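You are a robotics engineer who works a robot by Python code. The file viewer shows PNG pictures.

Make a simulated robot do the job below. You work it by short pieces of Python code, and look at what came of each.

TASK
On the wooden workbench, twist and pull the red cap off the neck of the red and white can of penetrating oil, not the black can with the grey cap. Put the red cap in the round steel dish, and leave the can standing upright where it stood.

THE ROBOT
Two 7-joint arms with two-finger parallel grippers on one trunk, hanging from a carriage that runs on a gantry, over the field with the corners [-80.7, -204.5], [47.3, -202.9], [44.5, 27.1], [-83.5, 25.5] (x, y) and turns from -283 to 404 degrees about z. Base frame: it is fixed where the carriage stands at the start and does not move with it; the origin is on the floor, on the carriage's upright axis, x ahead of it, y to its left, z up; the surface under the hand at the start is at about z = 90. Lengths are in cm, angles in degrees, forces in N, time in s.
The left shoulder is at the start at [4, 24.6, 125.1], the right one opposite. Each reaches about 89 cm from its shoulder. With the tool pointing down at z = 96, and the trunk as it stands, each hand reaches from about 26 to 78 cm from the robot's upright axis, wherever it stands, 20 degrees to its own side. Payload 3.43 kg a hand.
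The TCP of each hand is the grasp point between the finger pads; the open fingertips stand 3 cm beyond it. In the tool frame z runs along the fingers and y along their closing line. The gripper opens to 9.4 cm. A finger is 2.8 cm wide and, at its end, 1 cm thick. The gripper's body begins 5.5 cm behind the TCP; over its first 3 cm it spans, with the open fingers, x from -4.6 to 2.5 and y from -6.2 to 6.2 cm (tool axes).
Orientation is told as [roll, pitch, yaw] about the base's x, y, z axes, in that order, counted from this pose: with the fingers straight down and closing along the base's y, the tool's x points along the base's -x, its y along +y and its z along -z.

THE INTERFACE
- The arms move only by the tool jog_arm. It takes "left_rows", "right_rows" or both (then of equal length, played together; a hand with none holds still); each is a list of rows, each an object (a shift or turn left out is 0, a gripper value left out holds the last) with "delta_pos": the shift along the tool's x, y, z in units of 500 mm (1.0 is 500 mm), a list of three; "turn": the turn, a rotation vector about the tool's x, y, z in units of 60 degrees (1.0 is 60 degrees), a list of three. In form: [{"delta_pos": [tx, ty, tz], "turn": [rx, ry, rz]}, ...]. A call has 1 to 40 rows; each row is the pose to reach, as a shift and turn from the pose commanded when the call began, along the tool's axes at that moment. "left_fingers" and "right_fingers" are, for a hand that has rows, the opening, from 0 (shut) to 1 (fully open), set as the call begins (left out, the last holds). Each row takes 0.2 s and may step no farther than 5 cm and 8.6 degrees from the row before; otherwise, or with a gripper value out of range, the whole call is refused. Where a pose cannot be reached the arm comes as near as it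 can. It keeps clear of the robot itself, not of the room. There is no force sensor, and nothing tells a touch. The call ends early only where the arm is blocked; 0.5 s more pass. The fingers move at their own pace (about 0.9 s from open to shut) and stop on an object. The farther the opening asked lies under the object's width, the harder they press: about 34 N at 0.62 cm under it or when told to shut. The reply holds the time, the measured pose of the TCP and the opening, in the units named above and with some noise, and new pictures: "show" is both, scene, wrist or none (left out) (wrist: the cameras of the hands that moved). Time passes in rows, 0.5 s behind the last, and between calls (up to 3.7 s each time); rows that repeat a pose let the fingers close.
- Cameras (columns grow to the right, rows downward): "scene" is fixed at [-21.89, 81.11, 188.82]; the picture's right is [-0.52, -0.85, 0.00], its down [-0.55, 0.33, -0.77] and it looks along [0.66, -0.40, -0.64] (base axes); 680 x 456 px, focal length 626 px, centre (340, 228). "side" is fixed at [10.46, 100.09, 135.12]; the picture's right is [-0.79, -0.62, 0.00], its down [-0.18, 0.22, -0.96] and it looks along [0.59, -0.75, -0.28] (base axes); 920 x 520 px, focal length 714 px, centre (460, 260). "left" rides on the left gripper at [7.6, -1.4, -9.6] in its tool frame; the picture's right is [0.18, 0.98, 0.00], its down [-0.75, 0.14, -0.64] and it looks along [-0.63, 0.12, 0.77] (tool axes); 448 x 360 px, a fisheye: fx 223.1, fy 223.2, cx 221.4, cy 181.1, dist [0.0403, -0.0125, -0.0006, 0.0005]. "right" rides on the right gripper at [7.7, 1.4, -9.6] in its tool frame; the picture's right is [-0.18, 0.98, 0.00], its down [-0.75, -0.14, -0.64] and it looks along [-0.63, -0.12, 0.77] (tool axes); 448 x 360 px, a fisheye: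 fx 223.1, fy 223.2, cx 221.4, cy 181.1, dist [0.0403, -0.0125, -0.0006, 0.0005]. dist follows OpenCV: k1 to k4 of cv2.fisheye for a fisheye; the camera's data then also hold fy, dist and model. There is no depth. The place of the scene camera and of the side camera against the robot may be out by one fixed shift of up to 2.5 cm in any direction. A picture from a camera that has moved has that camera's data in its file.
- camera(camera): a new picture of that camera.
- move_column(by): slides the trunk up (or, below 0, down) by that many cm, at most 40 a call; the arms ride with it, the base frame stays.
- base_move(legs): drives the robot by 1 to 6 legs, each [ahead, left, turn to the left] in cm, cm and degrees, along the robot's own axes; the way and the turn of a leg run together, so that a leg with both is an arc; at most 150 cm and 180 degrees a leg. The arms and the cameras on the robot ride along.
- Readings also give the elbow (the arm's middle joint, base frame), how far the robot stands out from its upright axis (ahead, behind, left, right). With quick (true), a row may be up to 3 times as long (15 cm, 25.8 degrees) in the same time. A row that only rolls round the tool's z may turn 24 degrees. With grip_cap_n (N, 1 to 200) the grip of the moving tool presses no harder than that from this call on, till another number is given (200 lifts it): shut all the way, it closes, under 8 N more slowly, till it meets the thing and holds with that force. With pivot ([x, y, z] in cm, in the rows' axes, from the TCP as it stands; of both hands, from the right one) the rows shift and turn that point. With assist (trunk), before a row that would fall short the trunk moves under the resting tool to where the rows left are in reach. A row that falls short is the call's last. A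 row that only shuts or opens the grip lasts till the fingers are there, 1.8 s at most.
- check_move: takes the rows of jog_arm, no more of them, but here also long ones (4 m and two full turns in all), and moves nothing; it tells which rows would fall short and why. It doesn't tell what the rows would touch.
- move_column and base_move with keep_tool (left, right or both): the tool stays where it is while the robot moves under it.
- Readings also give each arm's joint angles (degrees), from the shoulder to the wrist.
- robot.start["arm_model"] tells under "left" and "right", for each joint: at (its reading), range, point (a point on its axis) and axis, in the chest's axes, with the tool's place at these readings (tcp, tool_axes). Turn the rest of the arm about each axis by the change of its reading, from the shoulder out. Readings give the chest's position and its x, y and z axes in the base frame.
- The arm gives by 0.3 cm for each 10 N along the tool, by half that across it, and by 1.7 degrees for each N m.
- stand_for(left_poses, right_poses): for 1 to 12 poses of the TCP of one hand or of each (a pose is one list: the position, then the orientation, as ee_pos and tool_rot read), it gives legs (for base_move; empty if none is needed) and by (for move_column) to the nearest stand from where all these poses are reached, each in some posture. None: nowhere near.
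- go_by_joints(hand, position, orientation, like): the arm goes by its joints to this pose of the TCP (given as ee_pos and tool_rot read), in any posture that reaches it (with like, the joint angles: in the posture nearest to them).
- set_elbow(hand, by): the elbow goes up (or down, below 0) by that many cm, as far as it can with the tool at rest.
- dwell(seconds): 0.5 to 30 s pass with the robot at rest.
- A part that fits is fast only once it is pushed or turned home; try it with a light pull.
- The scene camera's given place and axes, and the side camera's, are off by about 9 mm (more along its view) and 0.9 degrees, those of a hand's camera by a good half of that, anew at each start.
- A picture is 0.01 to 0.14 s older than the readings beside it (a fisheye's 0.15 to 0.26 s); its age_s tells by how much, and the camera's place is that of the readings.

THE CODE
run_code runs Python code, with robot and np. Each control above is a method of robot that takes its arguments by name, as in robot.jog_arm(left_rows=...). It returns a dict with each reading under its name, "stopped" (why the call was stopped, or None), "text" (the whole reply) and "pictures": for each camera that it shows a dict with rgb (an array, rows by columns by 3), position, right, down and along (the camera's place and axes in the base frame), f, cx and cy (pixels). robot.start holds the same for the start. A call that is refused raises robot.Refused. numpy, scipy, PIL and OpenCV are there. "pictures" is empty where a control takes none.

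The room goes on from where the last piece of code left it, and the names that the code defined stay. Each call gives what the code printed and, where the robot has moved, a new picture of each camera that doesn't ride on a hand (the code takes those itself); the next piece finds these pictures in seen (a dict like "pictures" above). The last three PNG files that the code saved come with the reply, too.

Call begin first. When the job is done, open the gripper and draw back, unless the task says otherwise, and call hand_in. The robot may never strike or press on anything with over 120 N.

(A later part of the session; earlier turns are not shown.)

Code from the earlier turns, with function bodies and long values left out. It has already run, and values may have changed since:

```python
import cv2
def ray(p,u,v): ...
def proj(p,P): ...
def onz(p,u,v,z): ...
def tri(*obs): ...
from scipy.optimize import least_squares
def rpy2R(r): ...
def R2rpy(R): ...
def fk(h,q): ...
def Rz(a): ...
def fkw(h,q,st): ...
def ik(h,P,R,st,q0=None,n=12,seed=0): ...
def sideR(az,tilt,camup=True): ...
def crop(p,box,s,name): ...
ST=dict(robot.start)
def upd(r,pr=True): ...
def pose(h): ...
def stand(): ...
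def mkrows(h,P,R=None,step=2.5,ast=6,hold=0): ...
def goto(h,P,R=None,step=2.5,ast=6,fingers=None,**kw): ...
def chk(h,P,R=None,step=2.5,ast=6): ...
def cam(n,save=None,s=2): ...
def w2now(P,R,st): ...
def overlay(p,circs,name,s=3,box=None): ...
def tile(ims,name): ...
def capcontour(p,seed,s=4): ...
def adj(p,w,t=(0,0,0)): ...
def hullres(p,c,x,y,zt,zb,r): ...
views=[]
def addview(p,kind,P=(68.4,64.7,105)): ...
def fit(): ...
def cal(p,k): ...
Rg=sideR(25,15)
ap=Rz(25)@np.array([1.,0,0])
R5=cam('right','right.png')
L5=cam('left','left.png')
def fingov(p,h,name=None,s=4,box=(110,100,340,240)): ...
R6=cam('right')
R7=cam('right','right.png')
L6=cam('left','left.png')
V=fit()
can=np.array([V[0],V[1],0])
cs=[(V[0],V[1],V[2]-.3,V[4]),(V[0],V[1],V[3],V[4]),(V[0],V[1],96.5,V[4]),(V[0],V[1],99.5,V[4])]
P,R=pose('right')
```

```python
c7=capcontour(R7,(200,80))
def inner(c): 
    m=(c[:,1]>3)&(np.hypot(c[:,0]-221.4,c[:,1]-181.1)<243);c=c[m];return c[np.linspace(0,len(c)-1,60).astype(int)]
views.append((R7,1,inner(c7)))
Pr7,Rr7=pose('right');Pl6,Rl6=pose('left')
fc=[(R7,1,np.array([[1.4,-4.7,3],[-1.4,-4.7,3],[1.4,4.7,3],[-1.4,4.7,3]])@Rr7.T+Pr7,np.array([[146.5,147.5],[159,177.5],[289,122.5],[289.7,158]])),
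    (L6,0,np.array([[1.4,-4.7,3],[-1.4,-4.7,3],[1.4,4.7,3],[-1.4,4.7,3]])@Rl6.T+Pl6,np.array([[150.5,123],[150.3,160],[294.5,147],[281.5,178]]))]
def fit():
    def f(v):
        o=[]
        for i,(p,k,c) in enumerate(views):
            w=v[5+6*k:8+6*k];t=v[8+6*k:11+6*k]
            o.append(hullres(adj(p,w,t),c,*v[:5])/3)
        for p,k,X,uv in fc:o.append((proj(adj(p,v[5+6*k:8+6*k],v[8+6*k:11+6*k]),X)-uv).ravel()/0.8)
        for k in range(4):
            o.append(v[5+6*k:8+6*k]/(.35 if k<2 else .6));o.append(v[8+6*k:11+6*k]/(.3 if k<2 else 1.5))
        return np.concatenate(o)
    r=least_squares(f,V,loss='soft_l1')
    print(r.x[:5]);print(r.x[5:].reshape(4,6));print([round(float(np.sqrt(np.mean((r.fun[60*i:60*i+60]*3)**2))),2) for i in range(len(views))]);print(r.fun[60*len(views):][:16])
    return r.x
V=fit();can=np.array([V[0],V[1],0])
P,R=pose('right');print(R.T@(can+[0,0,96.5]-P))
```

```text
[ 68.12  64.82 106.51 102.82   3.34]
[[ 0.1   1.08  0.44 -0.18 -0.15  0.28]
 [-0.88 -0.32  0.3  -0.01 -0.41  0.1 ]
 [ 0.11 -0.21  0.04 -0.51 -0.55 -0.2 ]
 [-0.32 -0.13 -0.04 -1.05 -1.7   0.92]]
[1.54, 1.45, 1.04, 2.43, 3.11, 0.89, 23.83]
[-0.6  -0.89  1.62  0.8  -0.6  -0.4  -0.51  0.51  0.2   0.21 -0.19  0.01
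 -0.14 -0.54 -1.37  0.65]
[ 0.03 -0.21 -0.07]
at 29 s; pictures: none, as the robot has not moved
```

```python
m=np.array([(774,10),(781,110),(785,230),(778,270),(740,318),(680,358),(600,398),(520,425),(440,442),(370,445),(310,435),(255,398),(200,322),(140,228),(85,135)],float)
m=(m+.5)/3-.5+[20,0]
views[-1]=(R7,1,np.repeat(m,4,0))
V=fit();can=np.array([V[0],V[1],0])
P,R=pose('right');print(R.T@(can+[0,0,96.5]-P))
cs=[(V[0],V[1],V[2]-.3,V[4]),(V[0],V[1],V[3],V[4]),(V[0],V[1],96.5,V[4]),(V[0],V[1],99.5,V[4])]
tile([overlay(cal(R7,1),cs,None,3,box=(20,0,380,260))],'a.png')
```

```text
[ 67.85  64.43 107.41 102.99   3.09]
[[ 0.23 -0.05  0.15  0.12 -0.12  0.29]
 [ 0.04  0.75  0.2  -0.31 -0.17  0.16]
 [ 0.21 -0.12  0.05 -0.41 -0.67  0.1 ]
 [ 0.12 -0.08  0.13 -0.68 -1.64  0.99]]
[0.54, 0.76, 0.33, 0.47, 1.22, 0.34, 0.79]
[-0.65 -1.47  1.    1.07  0.17 -0.26 -0.32  0.88  0.22  0.18  0.27 -0.26
  0.29 -0.39 -0.72  1.05]
[-0.07  0.03 -0.46]
at 29 s; pictures: a.png
```

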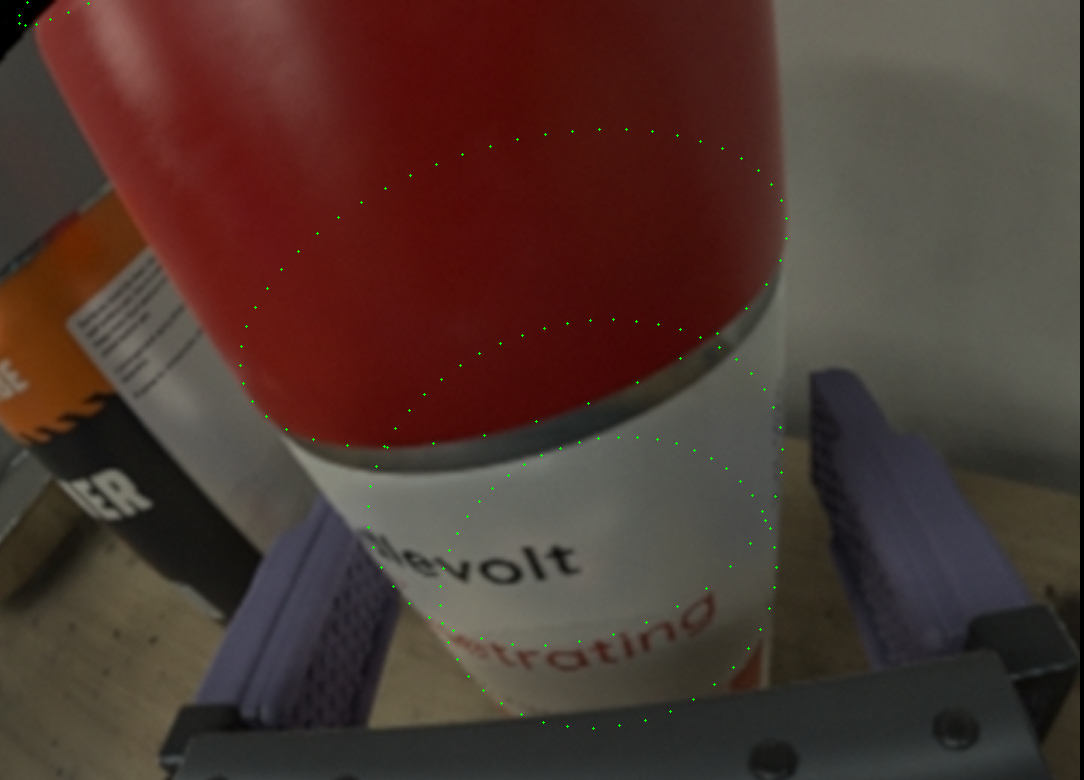

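```python
def rel(h,d=(0,0,0),t=(0,0,0),n=1,hold=0,**kw):
    d=np.array(d,float);t=np.array(t,float)
    rows=[{'delta_pos':(d*k/n/50).tolist(),'turn':(t*k/n/60).tolist()} for k in range(1,n+1)]
    return upd(robot.jog_arm(**{h+'_rows':rows+[rows[-1]]*hold},**kw))
rel('right',R.T@(-0.3*ap),n=2,right_fingers=0.8)
rel('right',hold=5,right_fingers=0,grip_cap_n=7)
rel('right',hold=3,right_fingers=0,grip_cap_n=200)
R8=cam('right','right.png');L7=cam('left','left.png')
```

```text
t 29.5 stopped None
  left [63.05, 67.5, 123.75] [0.2, 0.1, 0.2] w 9.39 [143.0, 20.9, -135.5, 83.6, -77.0, 49.9, 113.6] elb [32.84, 66.62, 149.63]
  right [68.06, 64.35, 96.53] [-1.2, 75.0, -156.2] w 7.48 [70.5, -9.4, -110.0, 74.5, 13.3, -84.4, -83.3] elb [62.14, 24.42, 113.49]
  base [24.0, 24.66, 24.9] chest [24.1, 24.53, 125.04]
t 31.7 stopped None
  left [63.05, 67.49, 123.75] [0.2, 0.1, 0.2] w 9.39 [143.0, 20.9, -135.5, 83.6, -77.0, 49.9, 113.6] elb [32.84, 66.62, 149.63]
  right [68.06, 64.35, 96.53] [-1.1, 75.1, -156.3] w 7.03 [70.5, -9.4, -110.0, 74.4, 13.3, -84.4, -83.3] elb [62.14, 24.42, 113.49]
  base [24.0, 24.66, 24.9] chest [24.1, 24.53, 125.04]
t 32.6 stopped None
  left [63.05, 67.5, 123.75] [0.2, 0.1, 0.2] w 9.39 [143.0, 20.9, -135.5, 83.6, -77.0, 49.9, 113.6] elb [32.84, 66.62, 149.63]
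  right [68.06, 64.35, 96.53] [-1.1, 75.1, -156.3] w 6.98 [70.5, -9.4, -110.0, 74.5, 13.3, -84.4, -83.3] elb [62.14, 24.42, 113.49]
  base [24.0, 24.66, 24.9] chest [24.1, 24.53, 125.04]
at 33 s; pictures: scene, side, right.png, left.png
```

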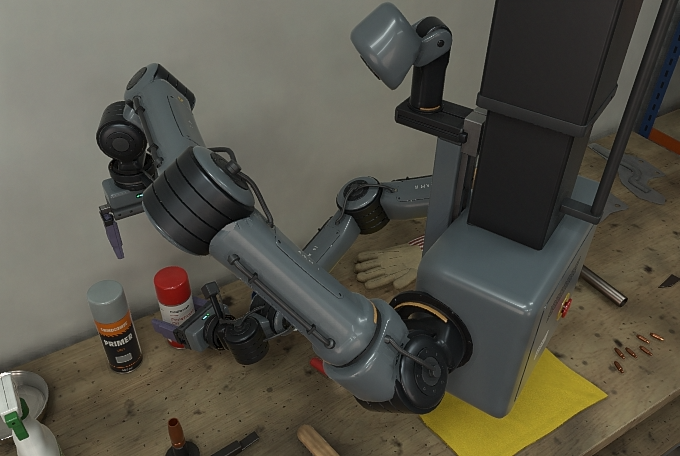

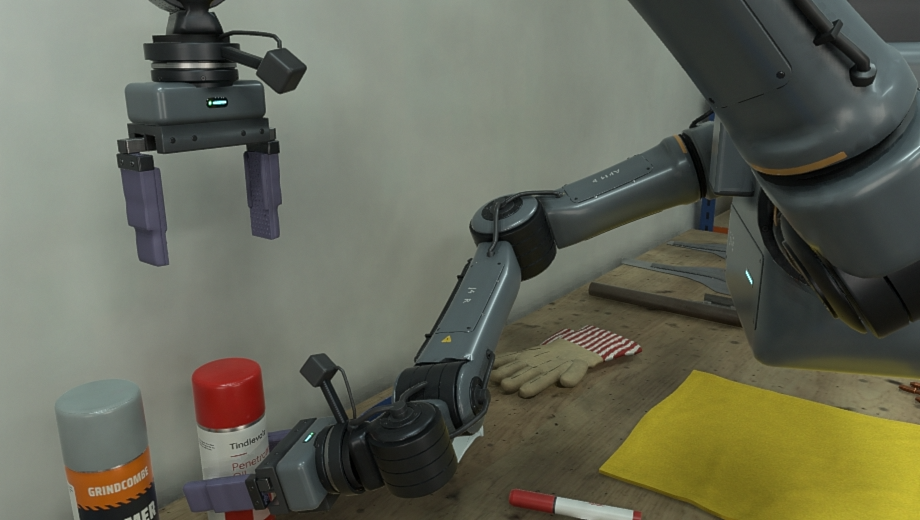

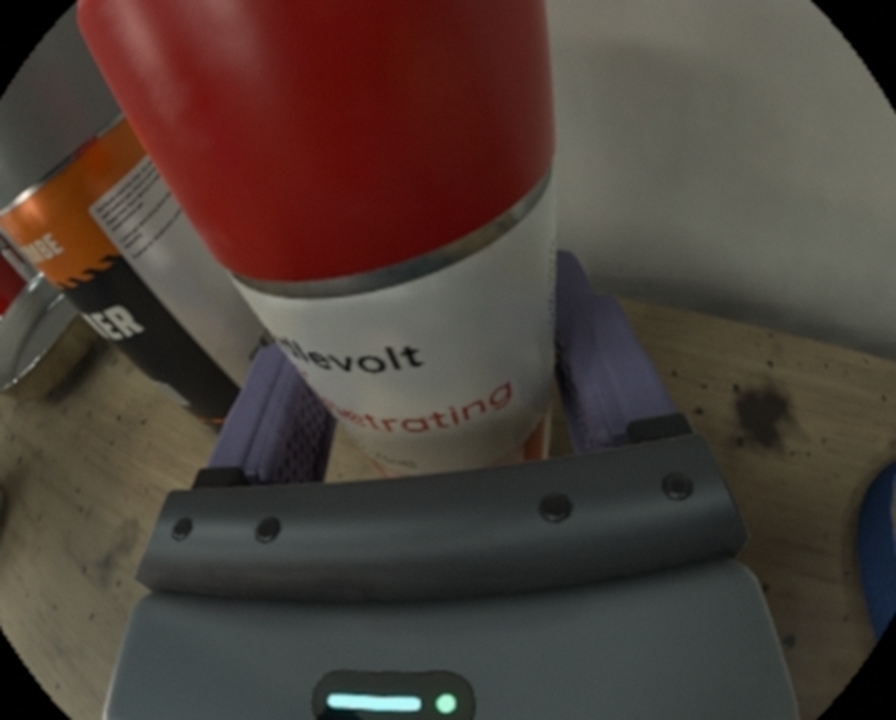

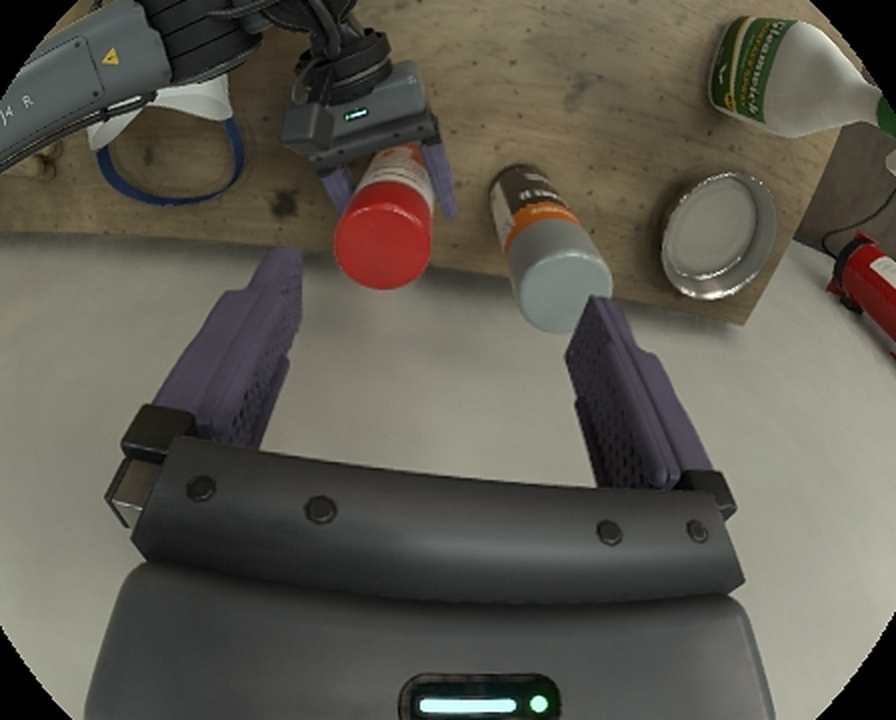

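```python
r=robot.dwell(seconds=1.0);upd(r);print(r['text'])
L8=cam('left');R9=cam('right')
crop(L8,(140,40,260,150),8,'a.png');crop(cam('side'),(160,380,340,520),6,'b.png')
```

```text
t 33.6 stopped None
  left [63.05, 67.5, 123.75] [0.2, 0.1, 0.2] w 9.39 [143.0, 20.9, -135.5, 83.6, -77.0, 49.9, 113.6] elb [32.84, 66.62, 149.63]
  right [68.06, 64.35, 96.53] [-1.1, 75.1, -156.3] w 6.96 [70.5, -9.4, -110.0, 74.5, 13.3, -84.4, -83.3] elb [62.14, 24.42, 113.49]
  base [24.0, 24.66, 24.9] chest [24.1, 24.53, 125.04]
t: 33.6
left_ee_pos: [63.05, 67.5, 123.75]
left_tool_rot: [0.2, 0.1, 0.2]
left_width: 9.39
left_joint angles: [143.0, 20.9, -135.5, 83.6, -77.0, 49.9, 113.6]
left_elbow: [32.84, 66.62, 149.63]
right_ee_pos: [68.06, 64.35, 96.53]
right_tool_rot: [-1.1, 75.1, -156.3]
right_width: 6.96
right_joint angles: [70.5, -9.4, -110.0, 74.5, 13.3, -84.4, -83.3]
right_elbow: [62.14, 24.42, 113.49]
trunk travel left (down, up): [-40.4, 37.7]
robot x, y, heading: [24.0, 24.66, 24.9]
stands out: [59.8, 9.4, 43.0, 31.2]
chest position: [24.1, 24.53, 125.04]
chest axes: [[0.9084, 0.418, 0.0], [-0.418, 0.9084, 0.0], [0.0, 0.0, 1.0]]
at 34 s; pictures: scene, side, a.png, b.png
```

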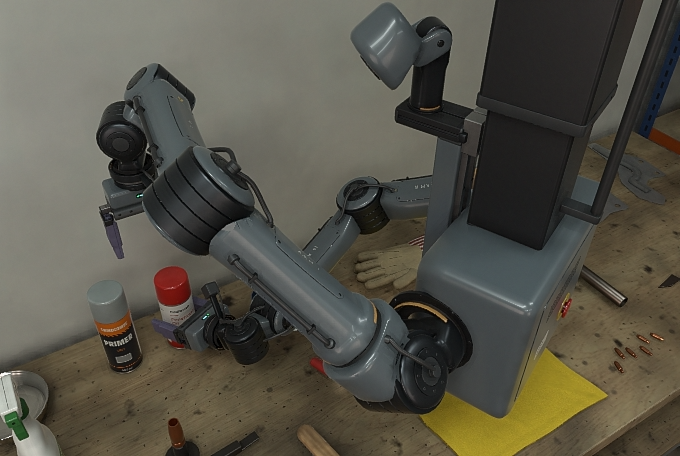

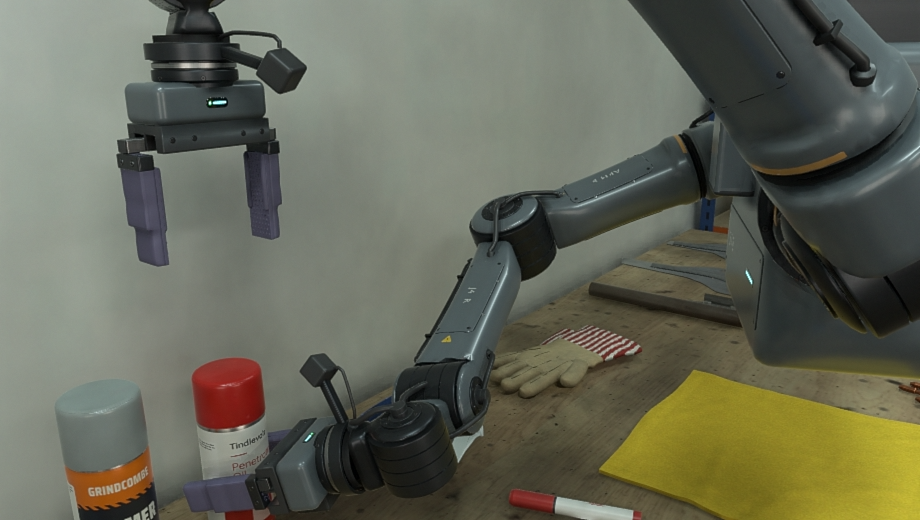

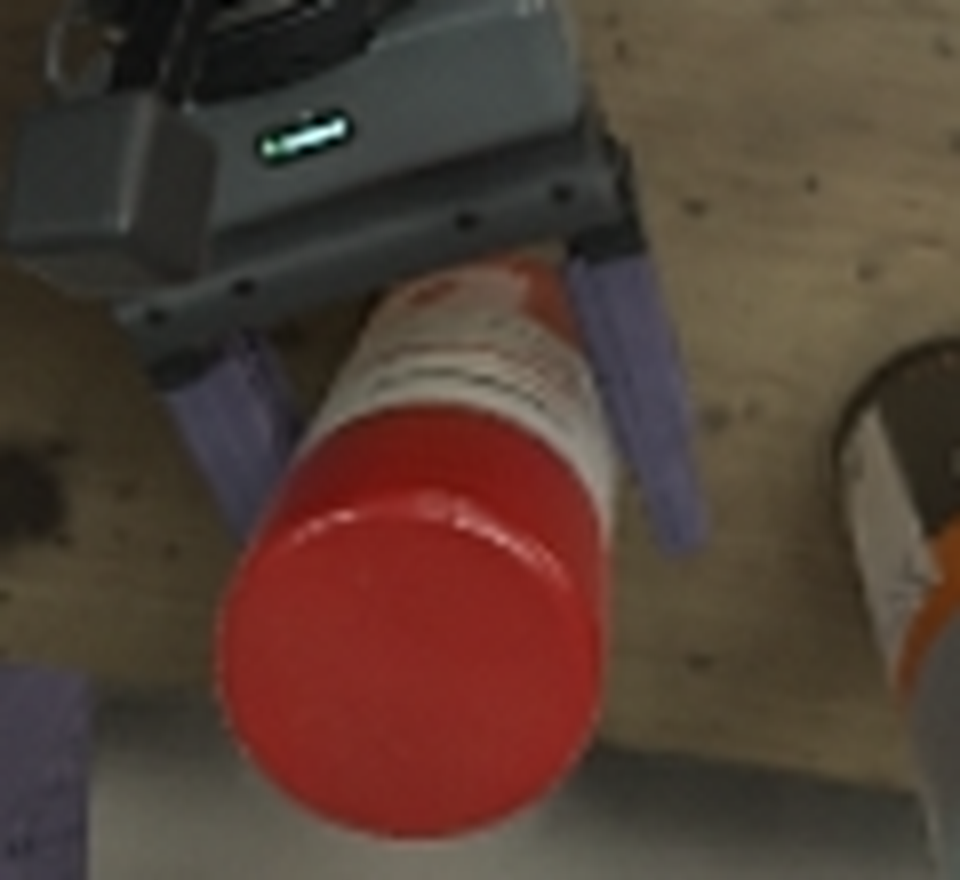

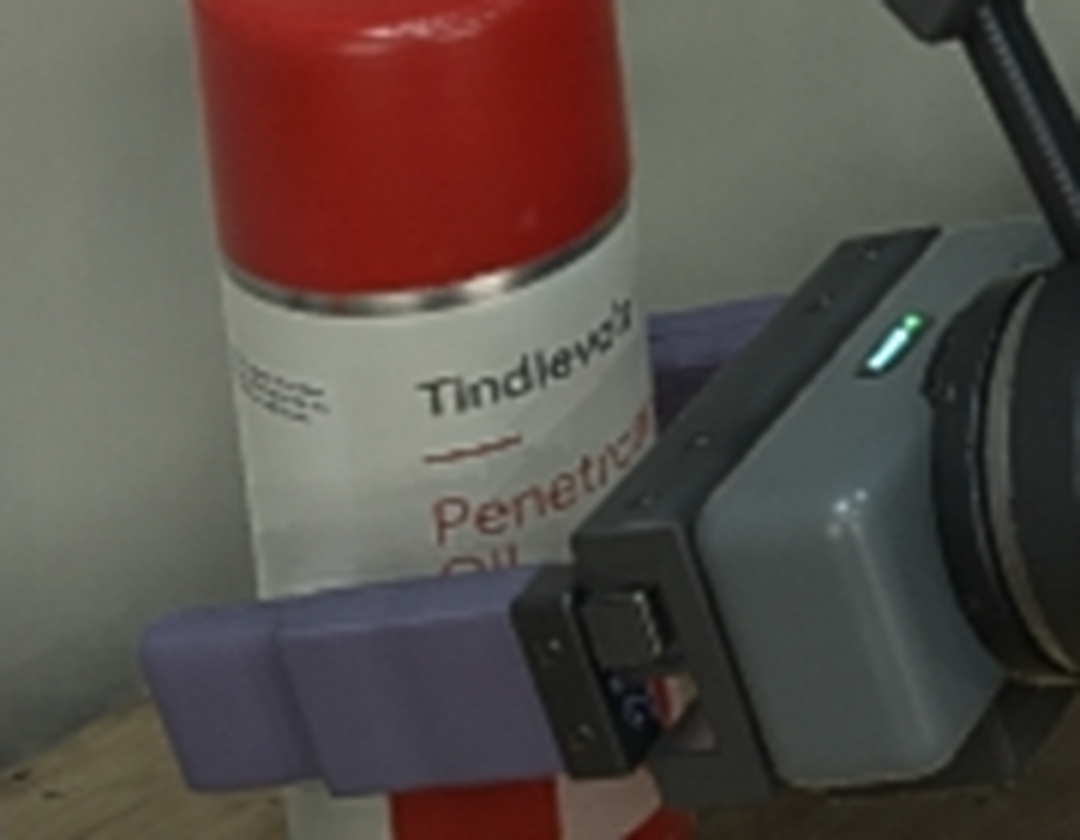

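```python
rel('right',hold=2,right_fingers=0.82)
rel('right',hold=6,right_fingers=0)
R9=cam('right')
cs=[(V[0],V[1],96.5,V[4]),(V[0],V[1],96.5,3.48)]
tile([fingov(cal(R9,1),'right',s=5,box=(90,100,360,250))],'a.png')
tile([overlay(cal(R9,1),cs,None,5,box=(90,100,360,250))],'b.png')
```

```text
t 34.6 stopped None
  left [63.05, 67.5, 123.75] [0.2, 0.1, 0.2] w 9.39 [143.0, 20.9, -135.5, 83.6, -77.0, 49.9, 113.6] elb [32.84, 66.62, 149.63]
  right [68.06, 64.35, 96.53] [-1.1, 75.1, -156.3] w 7.66 [70.5, -9.4, -110.0, 74.4, 13.3, -84.4, -83.3] elb [62.14, 24.42, 113.49]
  base [24.0, 24.66, 24.9] chest [24.1, 24.53, 125.04]
t 36.6 stopped None
  left [63.05, 67.5, 123.75] [0.2, 0.1, 0.2] w 9.39 [143.0, 20.9, -135.5, 83.6, -77.0, 49.9, 113.6] elb [32.84, 66.62, 149.63]
  right [68.06, 64.35, 96.53] [-1.1, 75.1, -156.3] w 6.97 [70.5, -9.4, -110.0, 74.5, 13.3, -84.4, -83.3] elb [62.14, 24.42, 113.49]
  base [24.0, 24.66, 24.9] chest [24.1, 24.53, 125.04]
at 37 s; pictures: scene, side, a.png, b.png
```

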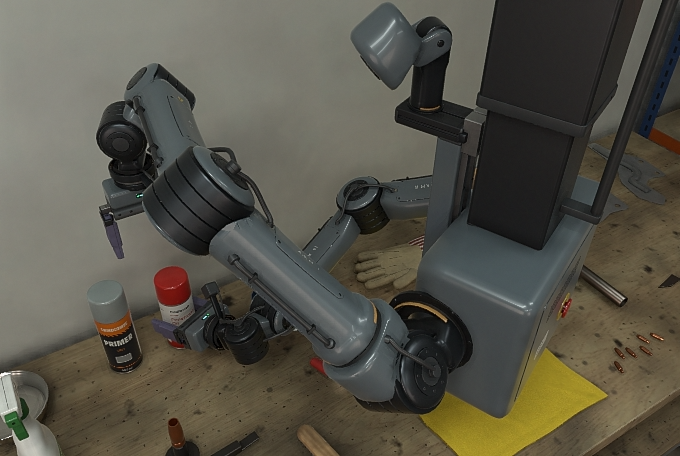

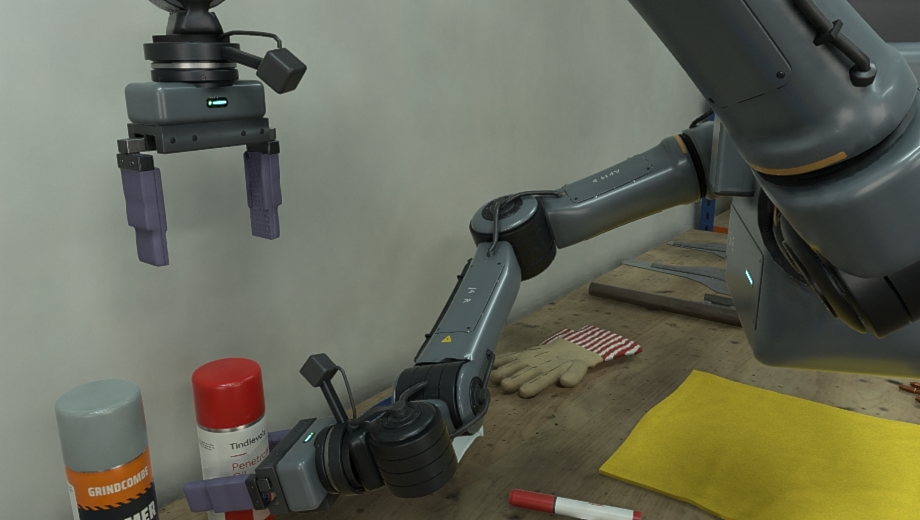

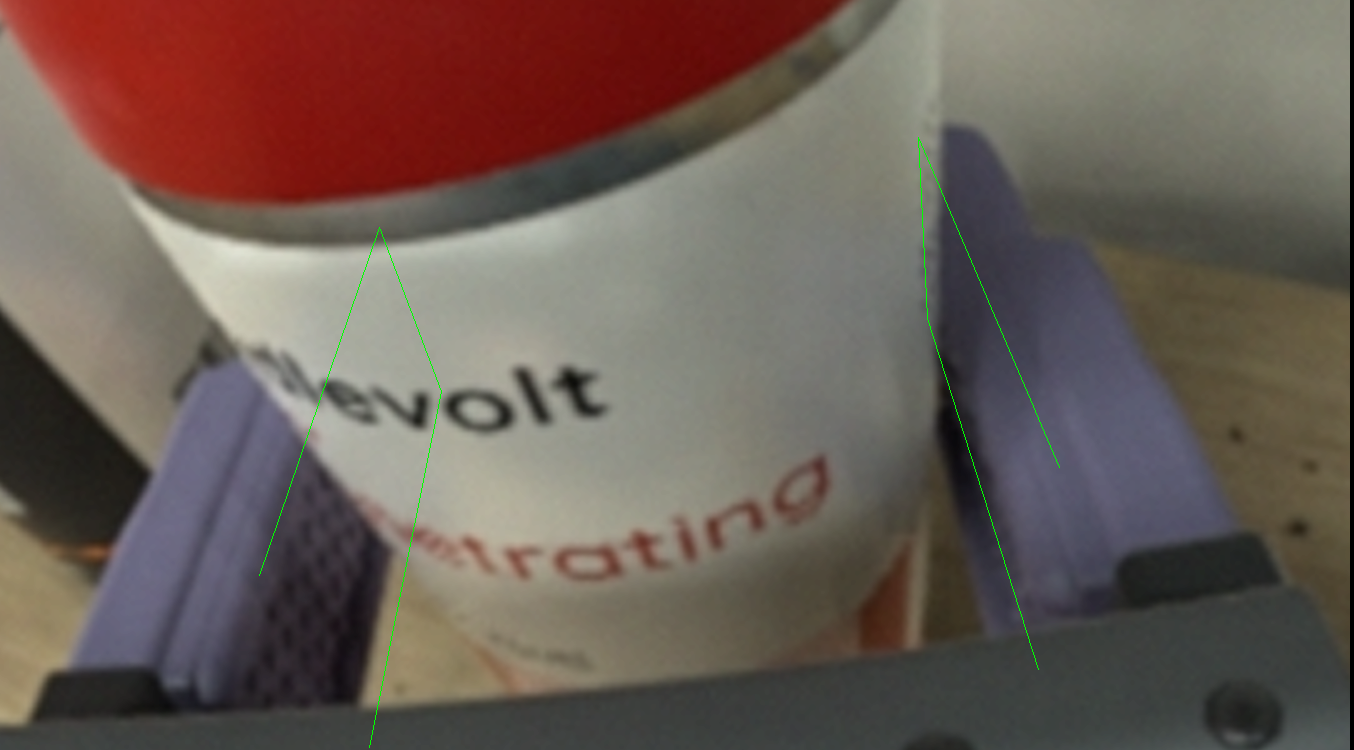

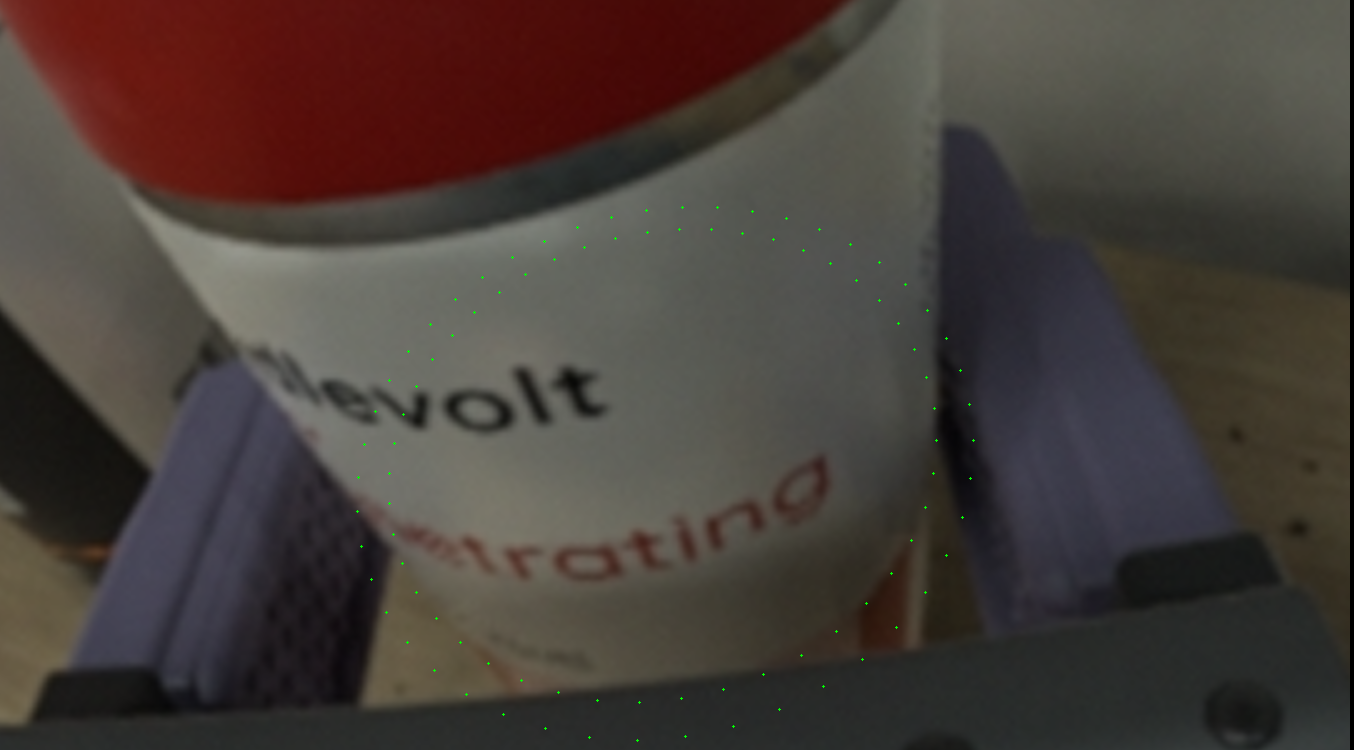

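```python
Rl=rpy2R([0,0,-5])
goto('left',[67.9,64.45,115.5],Rl,step=1.5,ast=3)
upd(robot.dwell(seconds=0.5),False)
L9=cam('left','left.png')
cs=[(V[0],V[1],V[2]-.3,V[4]),(V[0],V[1],V[3],V[4])]
tile([overlay(cal(L9,0),cs,None,5)],'b.png')
```

```text
t 38.6 stopped None
  left [67.75, 64.42, 115.78] [0.0, 0.0, -5.2] w 9.39 [132.2, 17.2, -132.6, 82.0, -68.8, 43.2, 117.6] elb [37.54, 66.41, 145.53]
  right [68.06, 64.35, 96.53] [-1.1, 75.1, -156.3] w 6.97 [70.5, -9.3, -109.9, 74.6, 13.2, -84.5, -83.4] elb [62.28, 24.32, 112.86]
  base [24.0, 24.66, 24.9] chest [24.15, 24.59, 124.99]
at 39 s; pictures: scene, side, left.png, b.png
```

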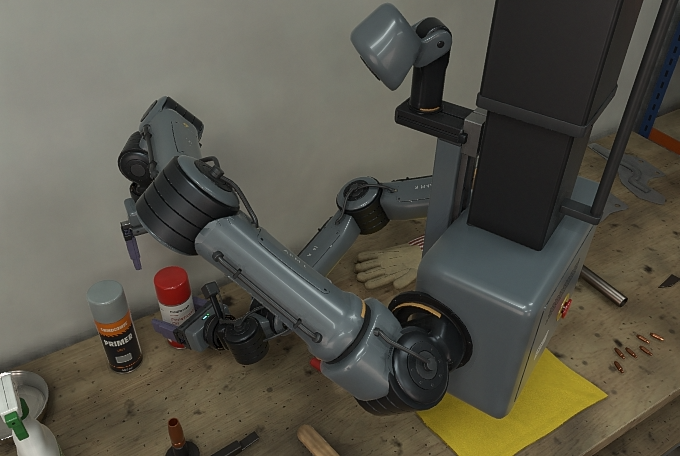

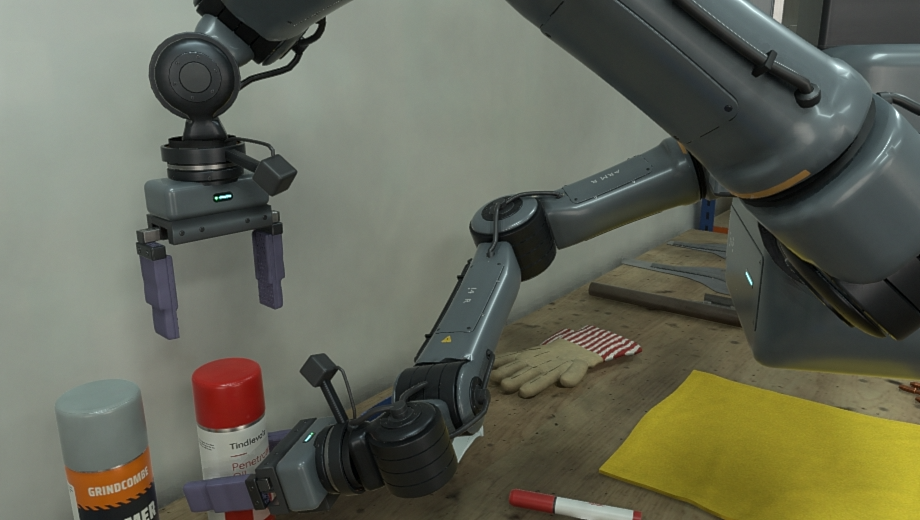

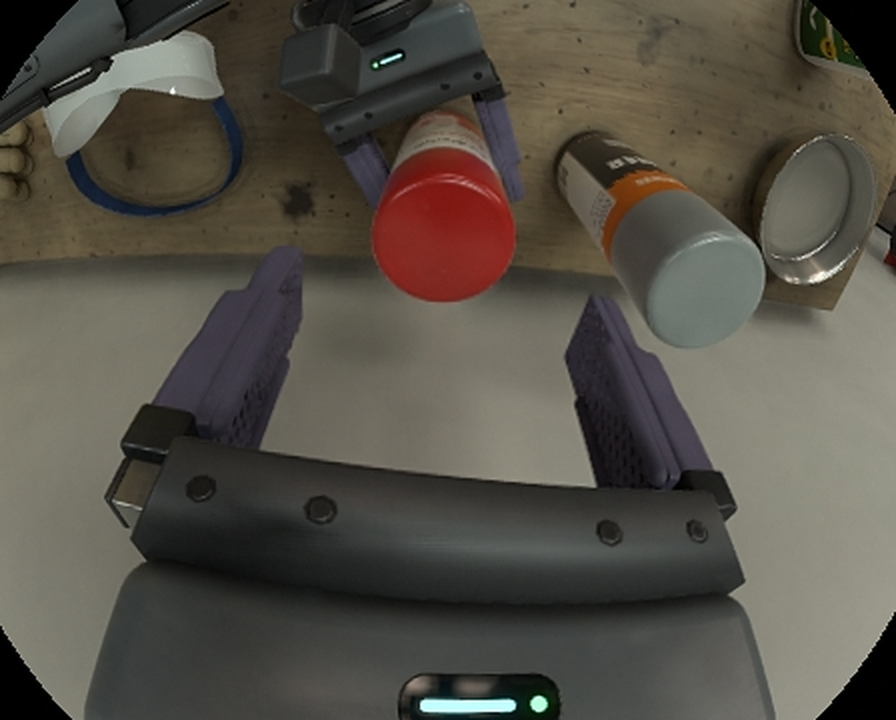

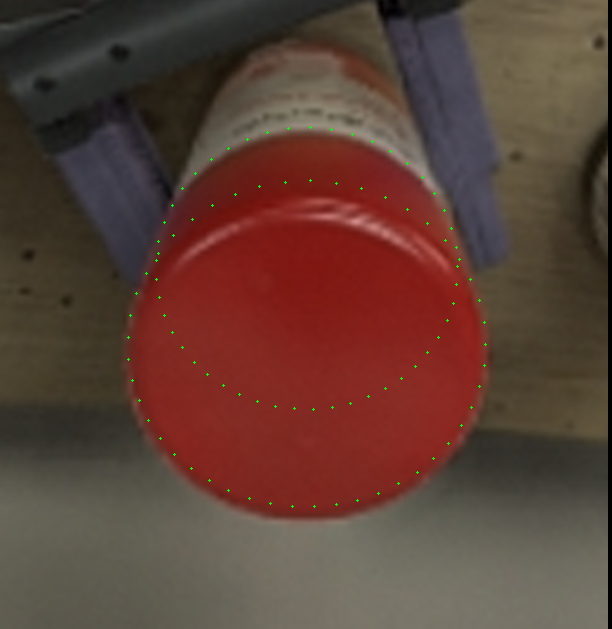

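```python
goto('left',[67.95,64.42,110.5],Rl,step=1.0,ast=3)
upd(robot.dwell(seconds=0.5),False)
L10=cam('left')
def capfit(p,k,x0):
    c=capcontour(p,proj(p,[x0[0],x0[1],x0[2]])[0])
    r=least_squares(lambda v:hullres(cal(p,k),c,v[0],v[1],v[2],v[2]-4.45,V[4]),x0,loss='soft_l1');return r.x,np.sqrt(np.mean(r.fun**2))
print(capfit(L9,0,V[:3]),capfit(L10,0,V[:3]))
a=overlay(cal(L10,0),cs,None,4)
goto('left',[67.95,64.42,106.6],Rl,step=0.8,ast=3)
upd(robot.dwell(seconds=0.5))
L11=cam('left','left.png');R10=cam('right','right.png')
print(capfit(L11,0,V[:3]))
tile([a,overlay(cal(L11,0),cs,None,4)],'b.png')
```

```text
t 40.7 stopped None
  left [67.93, 64.4, 110.35] [-0.2, -0.1, -4.8] w 9.39 [125.7, 19.6, -129.7, 83.8, -67.6, 35.9, 120.0] elb [38.57, 68.37, 142.58]
  right [68.06, 64.35, 96.53] [-1.1, 75.1, -156.3] w 6.97 [70.5, -9.3, -109.8, 74.6, 13.2, -84.5, -83.4] elb [62.28, 24.32, 112.86]
  base [24.0, 24.66, 24.9] chest [24.15, 24.59, 124.98]
(array([ 67.99,  64.45, 107.69]), np.float64(0.21630281251205263)) (array([ 67.94,  64.39, 107.68]), np.float64(0.2462287672953263))
t 42.5 stopped None
  left [68.07, 64.49, 106.57] [-0.1, 0.0, -5.4] w 9.39 [121.8, 20.2, -129.5, 84.6, -65.4, 32.0, 121.0] elb [39.79, 69.06, 140.63]
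  right [68.06, 64.35, 96.53] [-1.0, 75.1, -156.3] w 6.97 [70.5, -9.3, -109.8, 74.6, 13.2, -84.5, -83.4] elb [62.28, 24.32, 112.86]
  base [24.0, 24.66, 24.9] chest [24.15, 24.59, 124.98]
t 43.0 stopped None
  left [68.08, 64.49, 106.6] [-0.1, 0.0, -5.4] w 9.39 [121.8, 20.2, -129.5, 84.6, -65.5, 32.0, 121.0] elb [39.79, 69.06, 140.63]
  right [68.06, 64.35, 96.53] [-1.0, 75.1, -156.3] w 6.97 [70.5, -9.3, -109.8, 74.6, 13.2, -84.5, -83.4] elb [62.28, 24.32, 112.86]
  base [24.0, 24.66, 24.9] chest [24.15, 24.59, 124.98]
(array([ 67.95,  64.42, 107.35]), np.float64(0.38825736176104636))
at 43 s; pictures: scene, side, left.png, right.png, b.png
```

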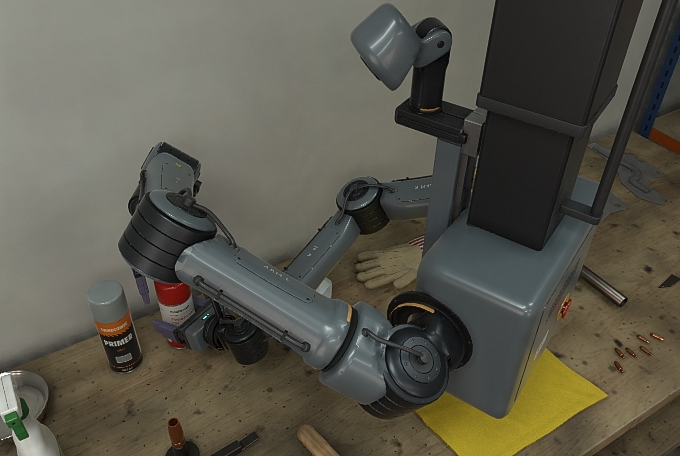

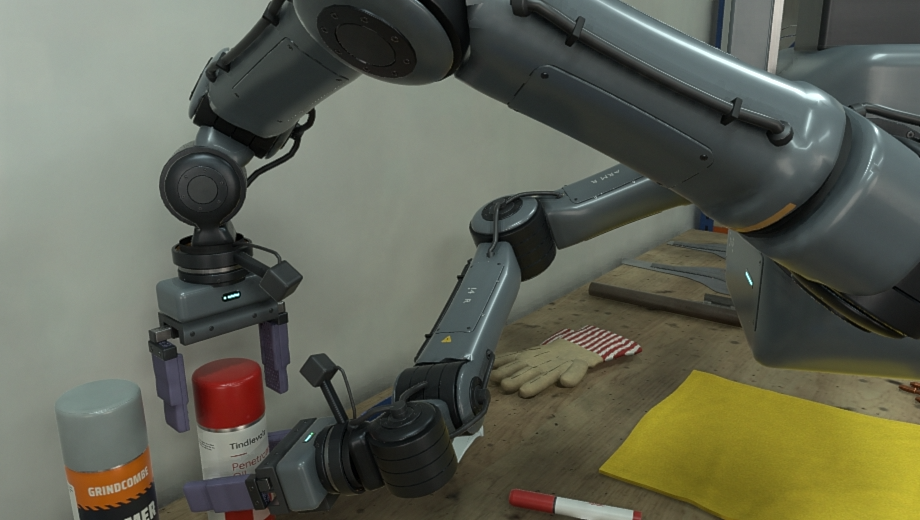

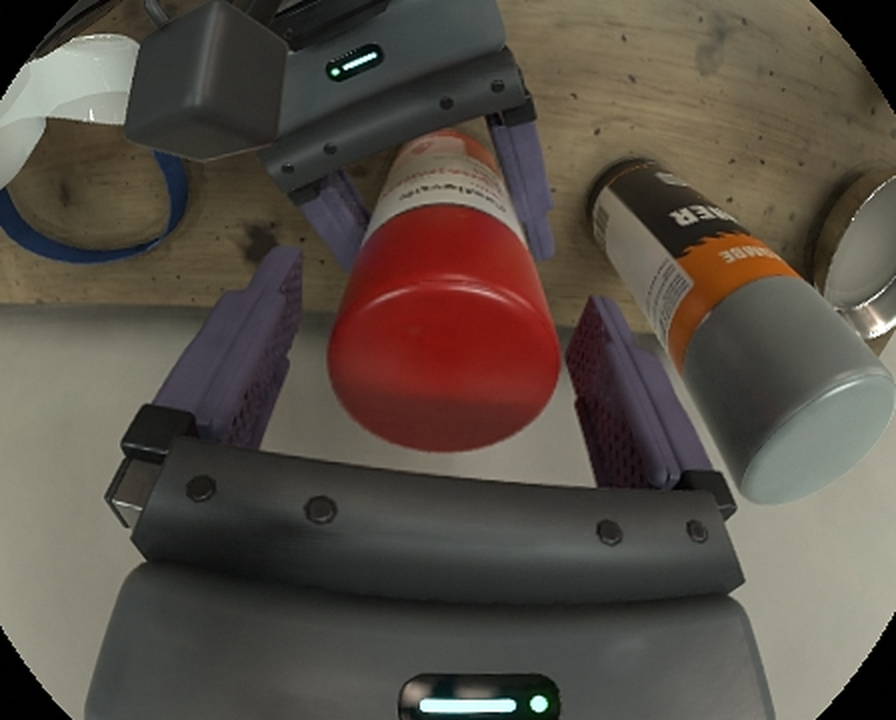

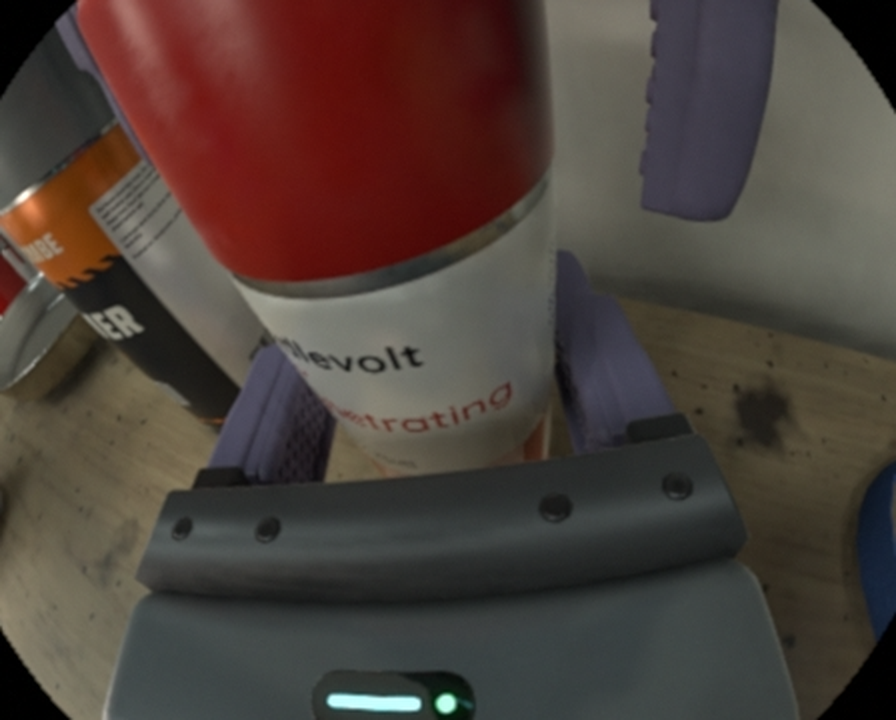

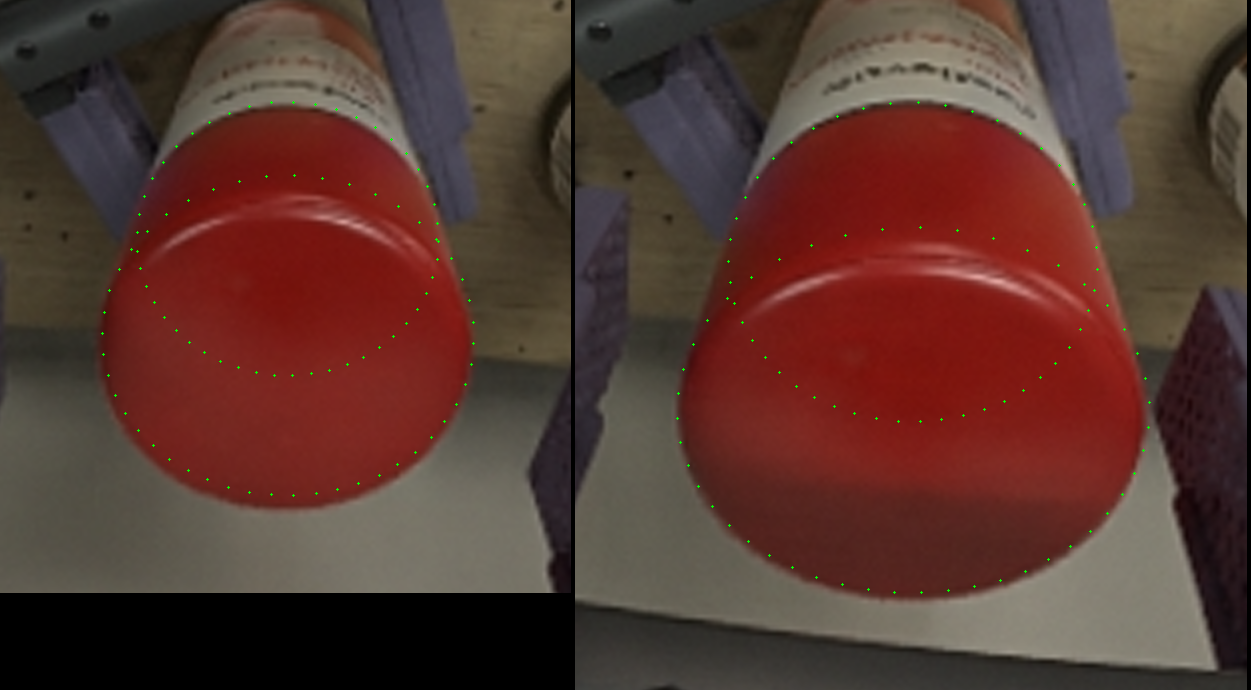

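```python
P,R=pose('left')
rel('left',R.T@np.array([-0.1,-0.07,0]),n=2,left_fingers=0.8)
rel('left',hold=5,left_fingers=0,grip_cap_n=10)
rel('left',hold=3,left_fingers=0,grip_cap_n=200)
L12=cam('left','left.png');R11=cam('right','right.png')
```

```text
t 44.1 stopped None
  left [67.97, 64.44, 106.73] [-0.1, 0.0, -5.4] w 7.49 [122.0, 20.4, -129.4, 85.0, -65.6, 32.0, 121.1] elb [39.52, 69.18, 140.53]
  right [68.06, 64.35, 96.53] [-1.0, 75.1, -156.3] w 6.97 [70.5, -9.3, -109.8, 74.6, 13.2, -84.5, -83.4] elb [62.28, 24.32, 112.86]
  base [24.0, 24.66, 24.9] chest [24.15, 24.59, 124.98]
t 46.5 stopped None
  left [67.97, 64.45, 106.72] [-0.1, 0.0, -5.3] w 6.64 [122.0, 20.5, -129.3, 85.0, -65.6, 32.0, 121.1] elb [39.52, 69.18, 140.53]
  right [68.06, 64.35, 96.53] [-1.0, 75.1, -156.3] w 6.97 [70.5, -9.3, -109.8, 74.6, 13.2, -84.5, -83.4] elb [62.28, 24.32, 112.86]
  base [24.0, 24.66, 24.9] chest [24.15, 24.59, 124.98]
t 47.4 stopped None
  left [68.0, 64.45, 106.72] [0.0, 0.0, -4.9] w 6.53 [121.9, 20.4, -129.3, 85.0, -65.6, 31.9, 121.5] elb [39.52, 69.18, 140.53]
  right [68.05, 64.34, 96.54] [-1.0, 75.1, -156.2] w 6.97 [70.5, -9.5, -109.8, 74.4, 13.2, -84.7, -83.4] elb [62.08, 24.59, 113.05]
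  base [24.0, 24.66, 24.9] chest [24.16, 24.59, 124.98]
at 47 s; pictures: scene, side, left.png, right.png
```

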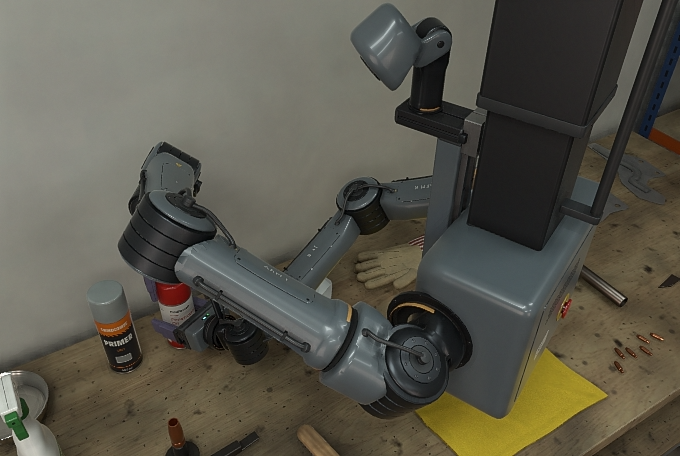

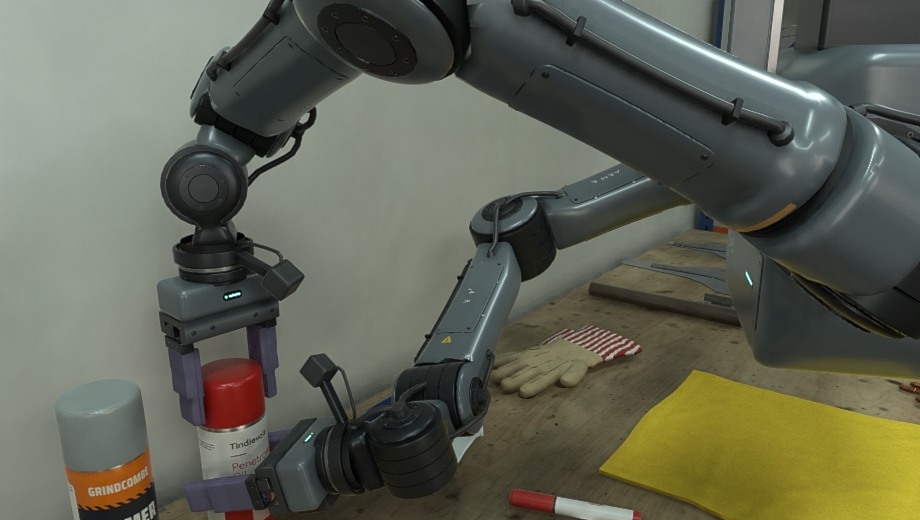

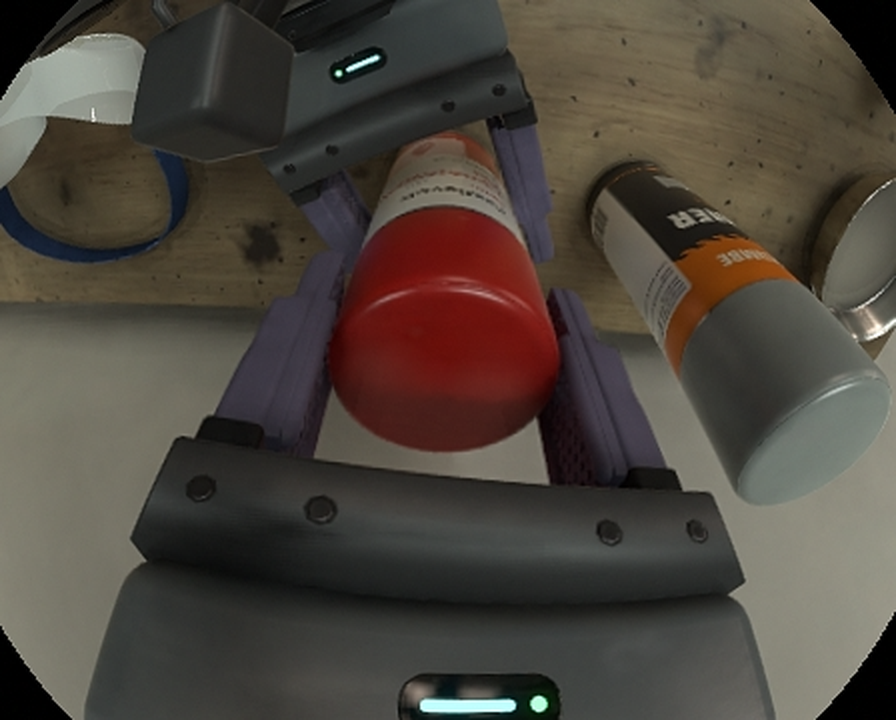

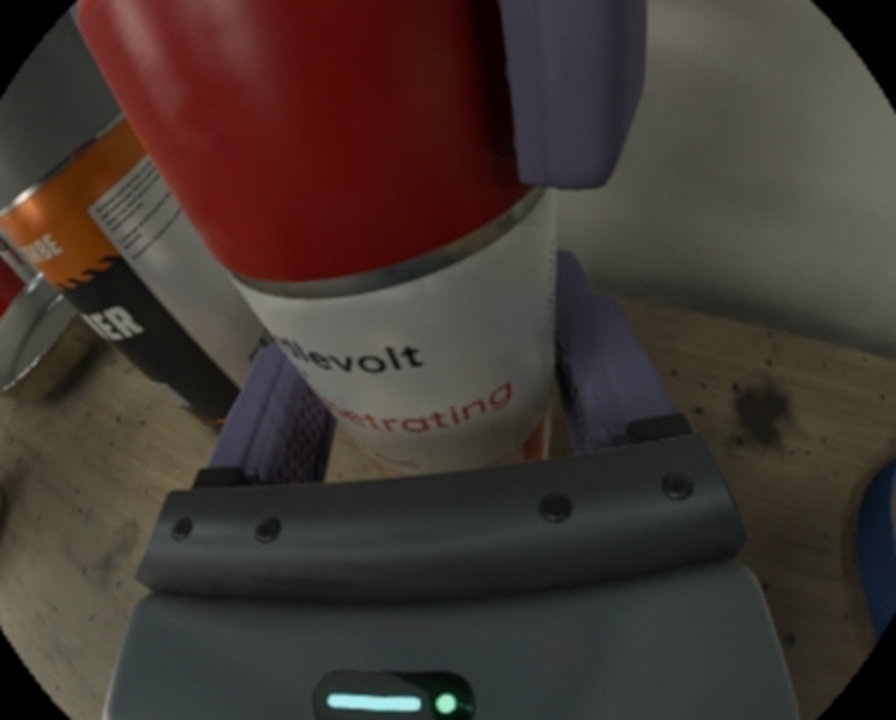

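```python
rel('left',d=(0,0,-0.25),t=(0,0,-18),n=8)
L13=cam('left','left.png');R12=cam('right','right.png')
```

```text
t 49.3 stopped None
  left [67.91, 64.25, 106.74] [0.1, 0.0, 12.0] w 6.49 [120.0, 21.3, -125.8, 84.0, -69.3, 29.9, 136.7] elb [39.83, 69.8, 139.82]
  right [68.08, 64.3, 96.58] [-1.5, 75.1, -155.8] w 6.96 [70.8, -8.8, -110.0, 75.3, 13.3, -83.9, -83.4] elb [62.6, 23.78, 113.41]
  base [24.0, 24.66, 24.9] chest [24.15, 24.56, 124.98]
at 49 s; pictures: scene, side, left.png, right.png
```

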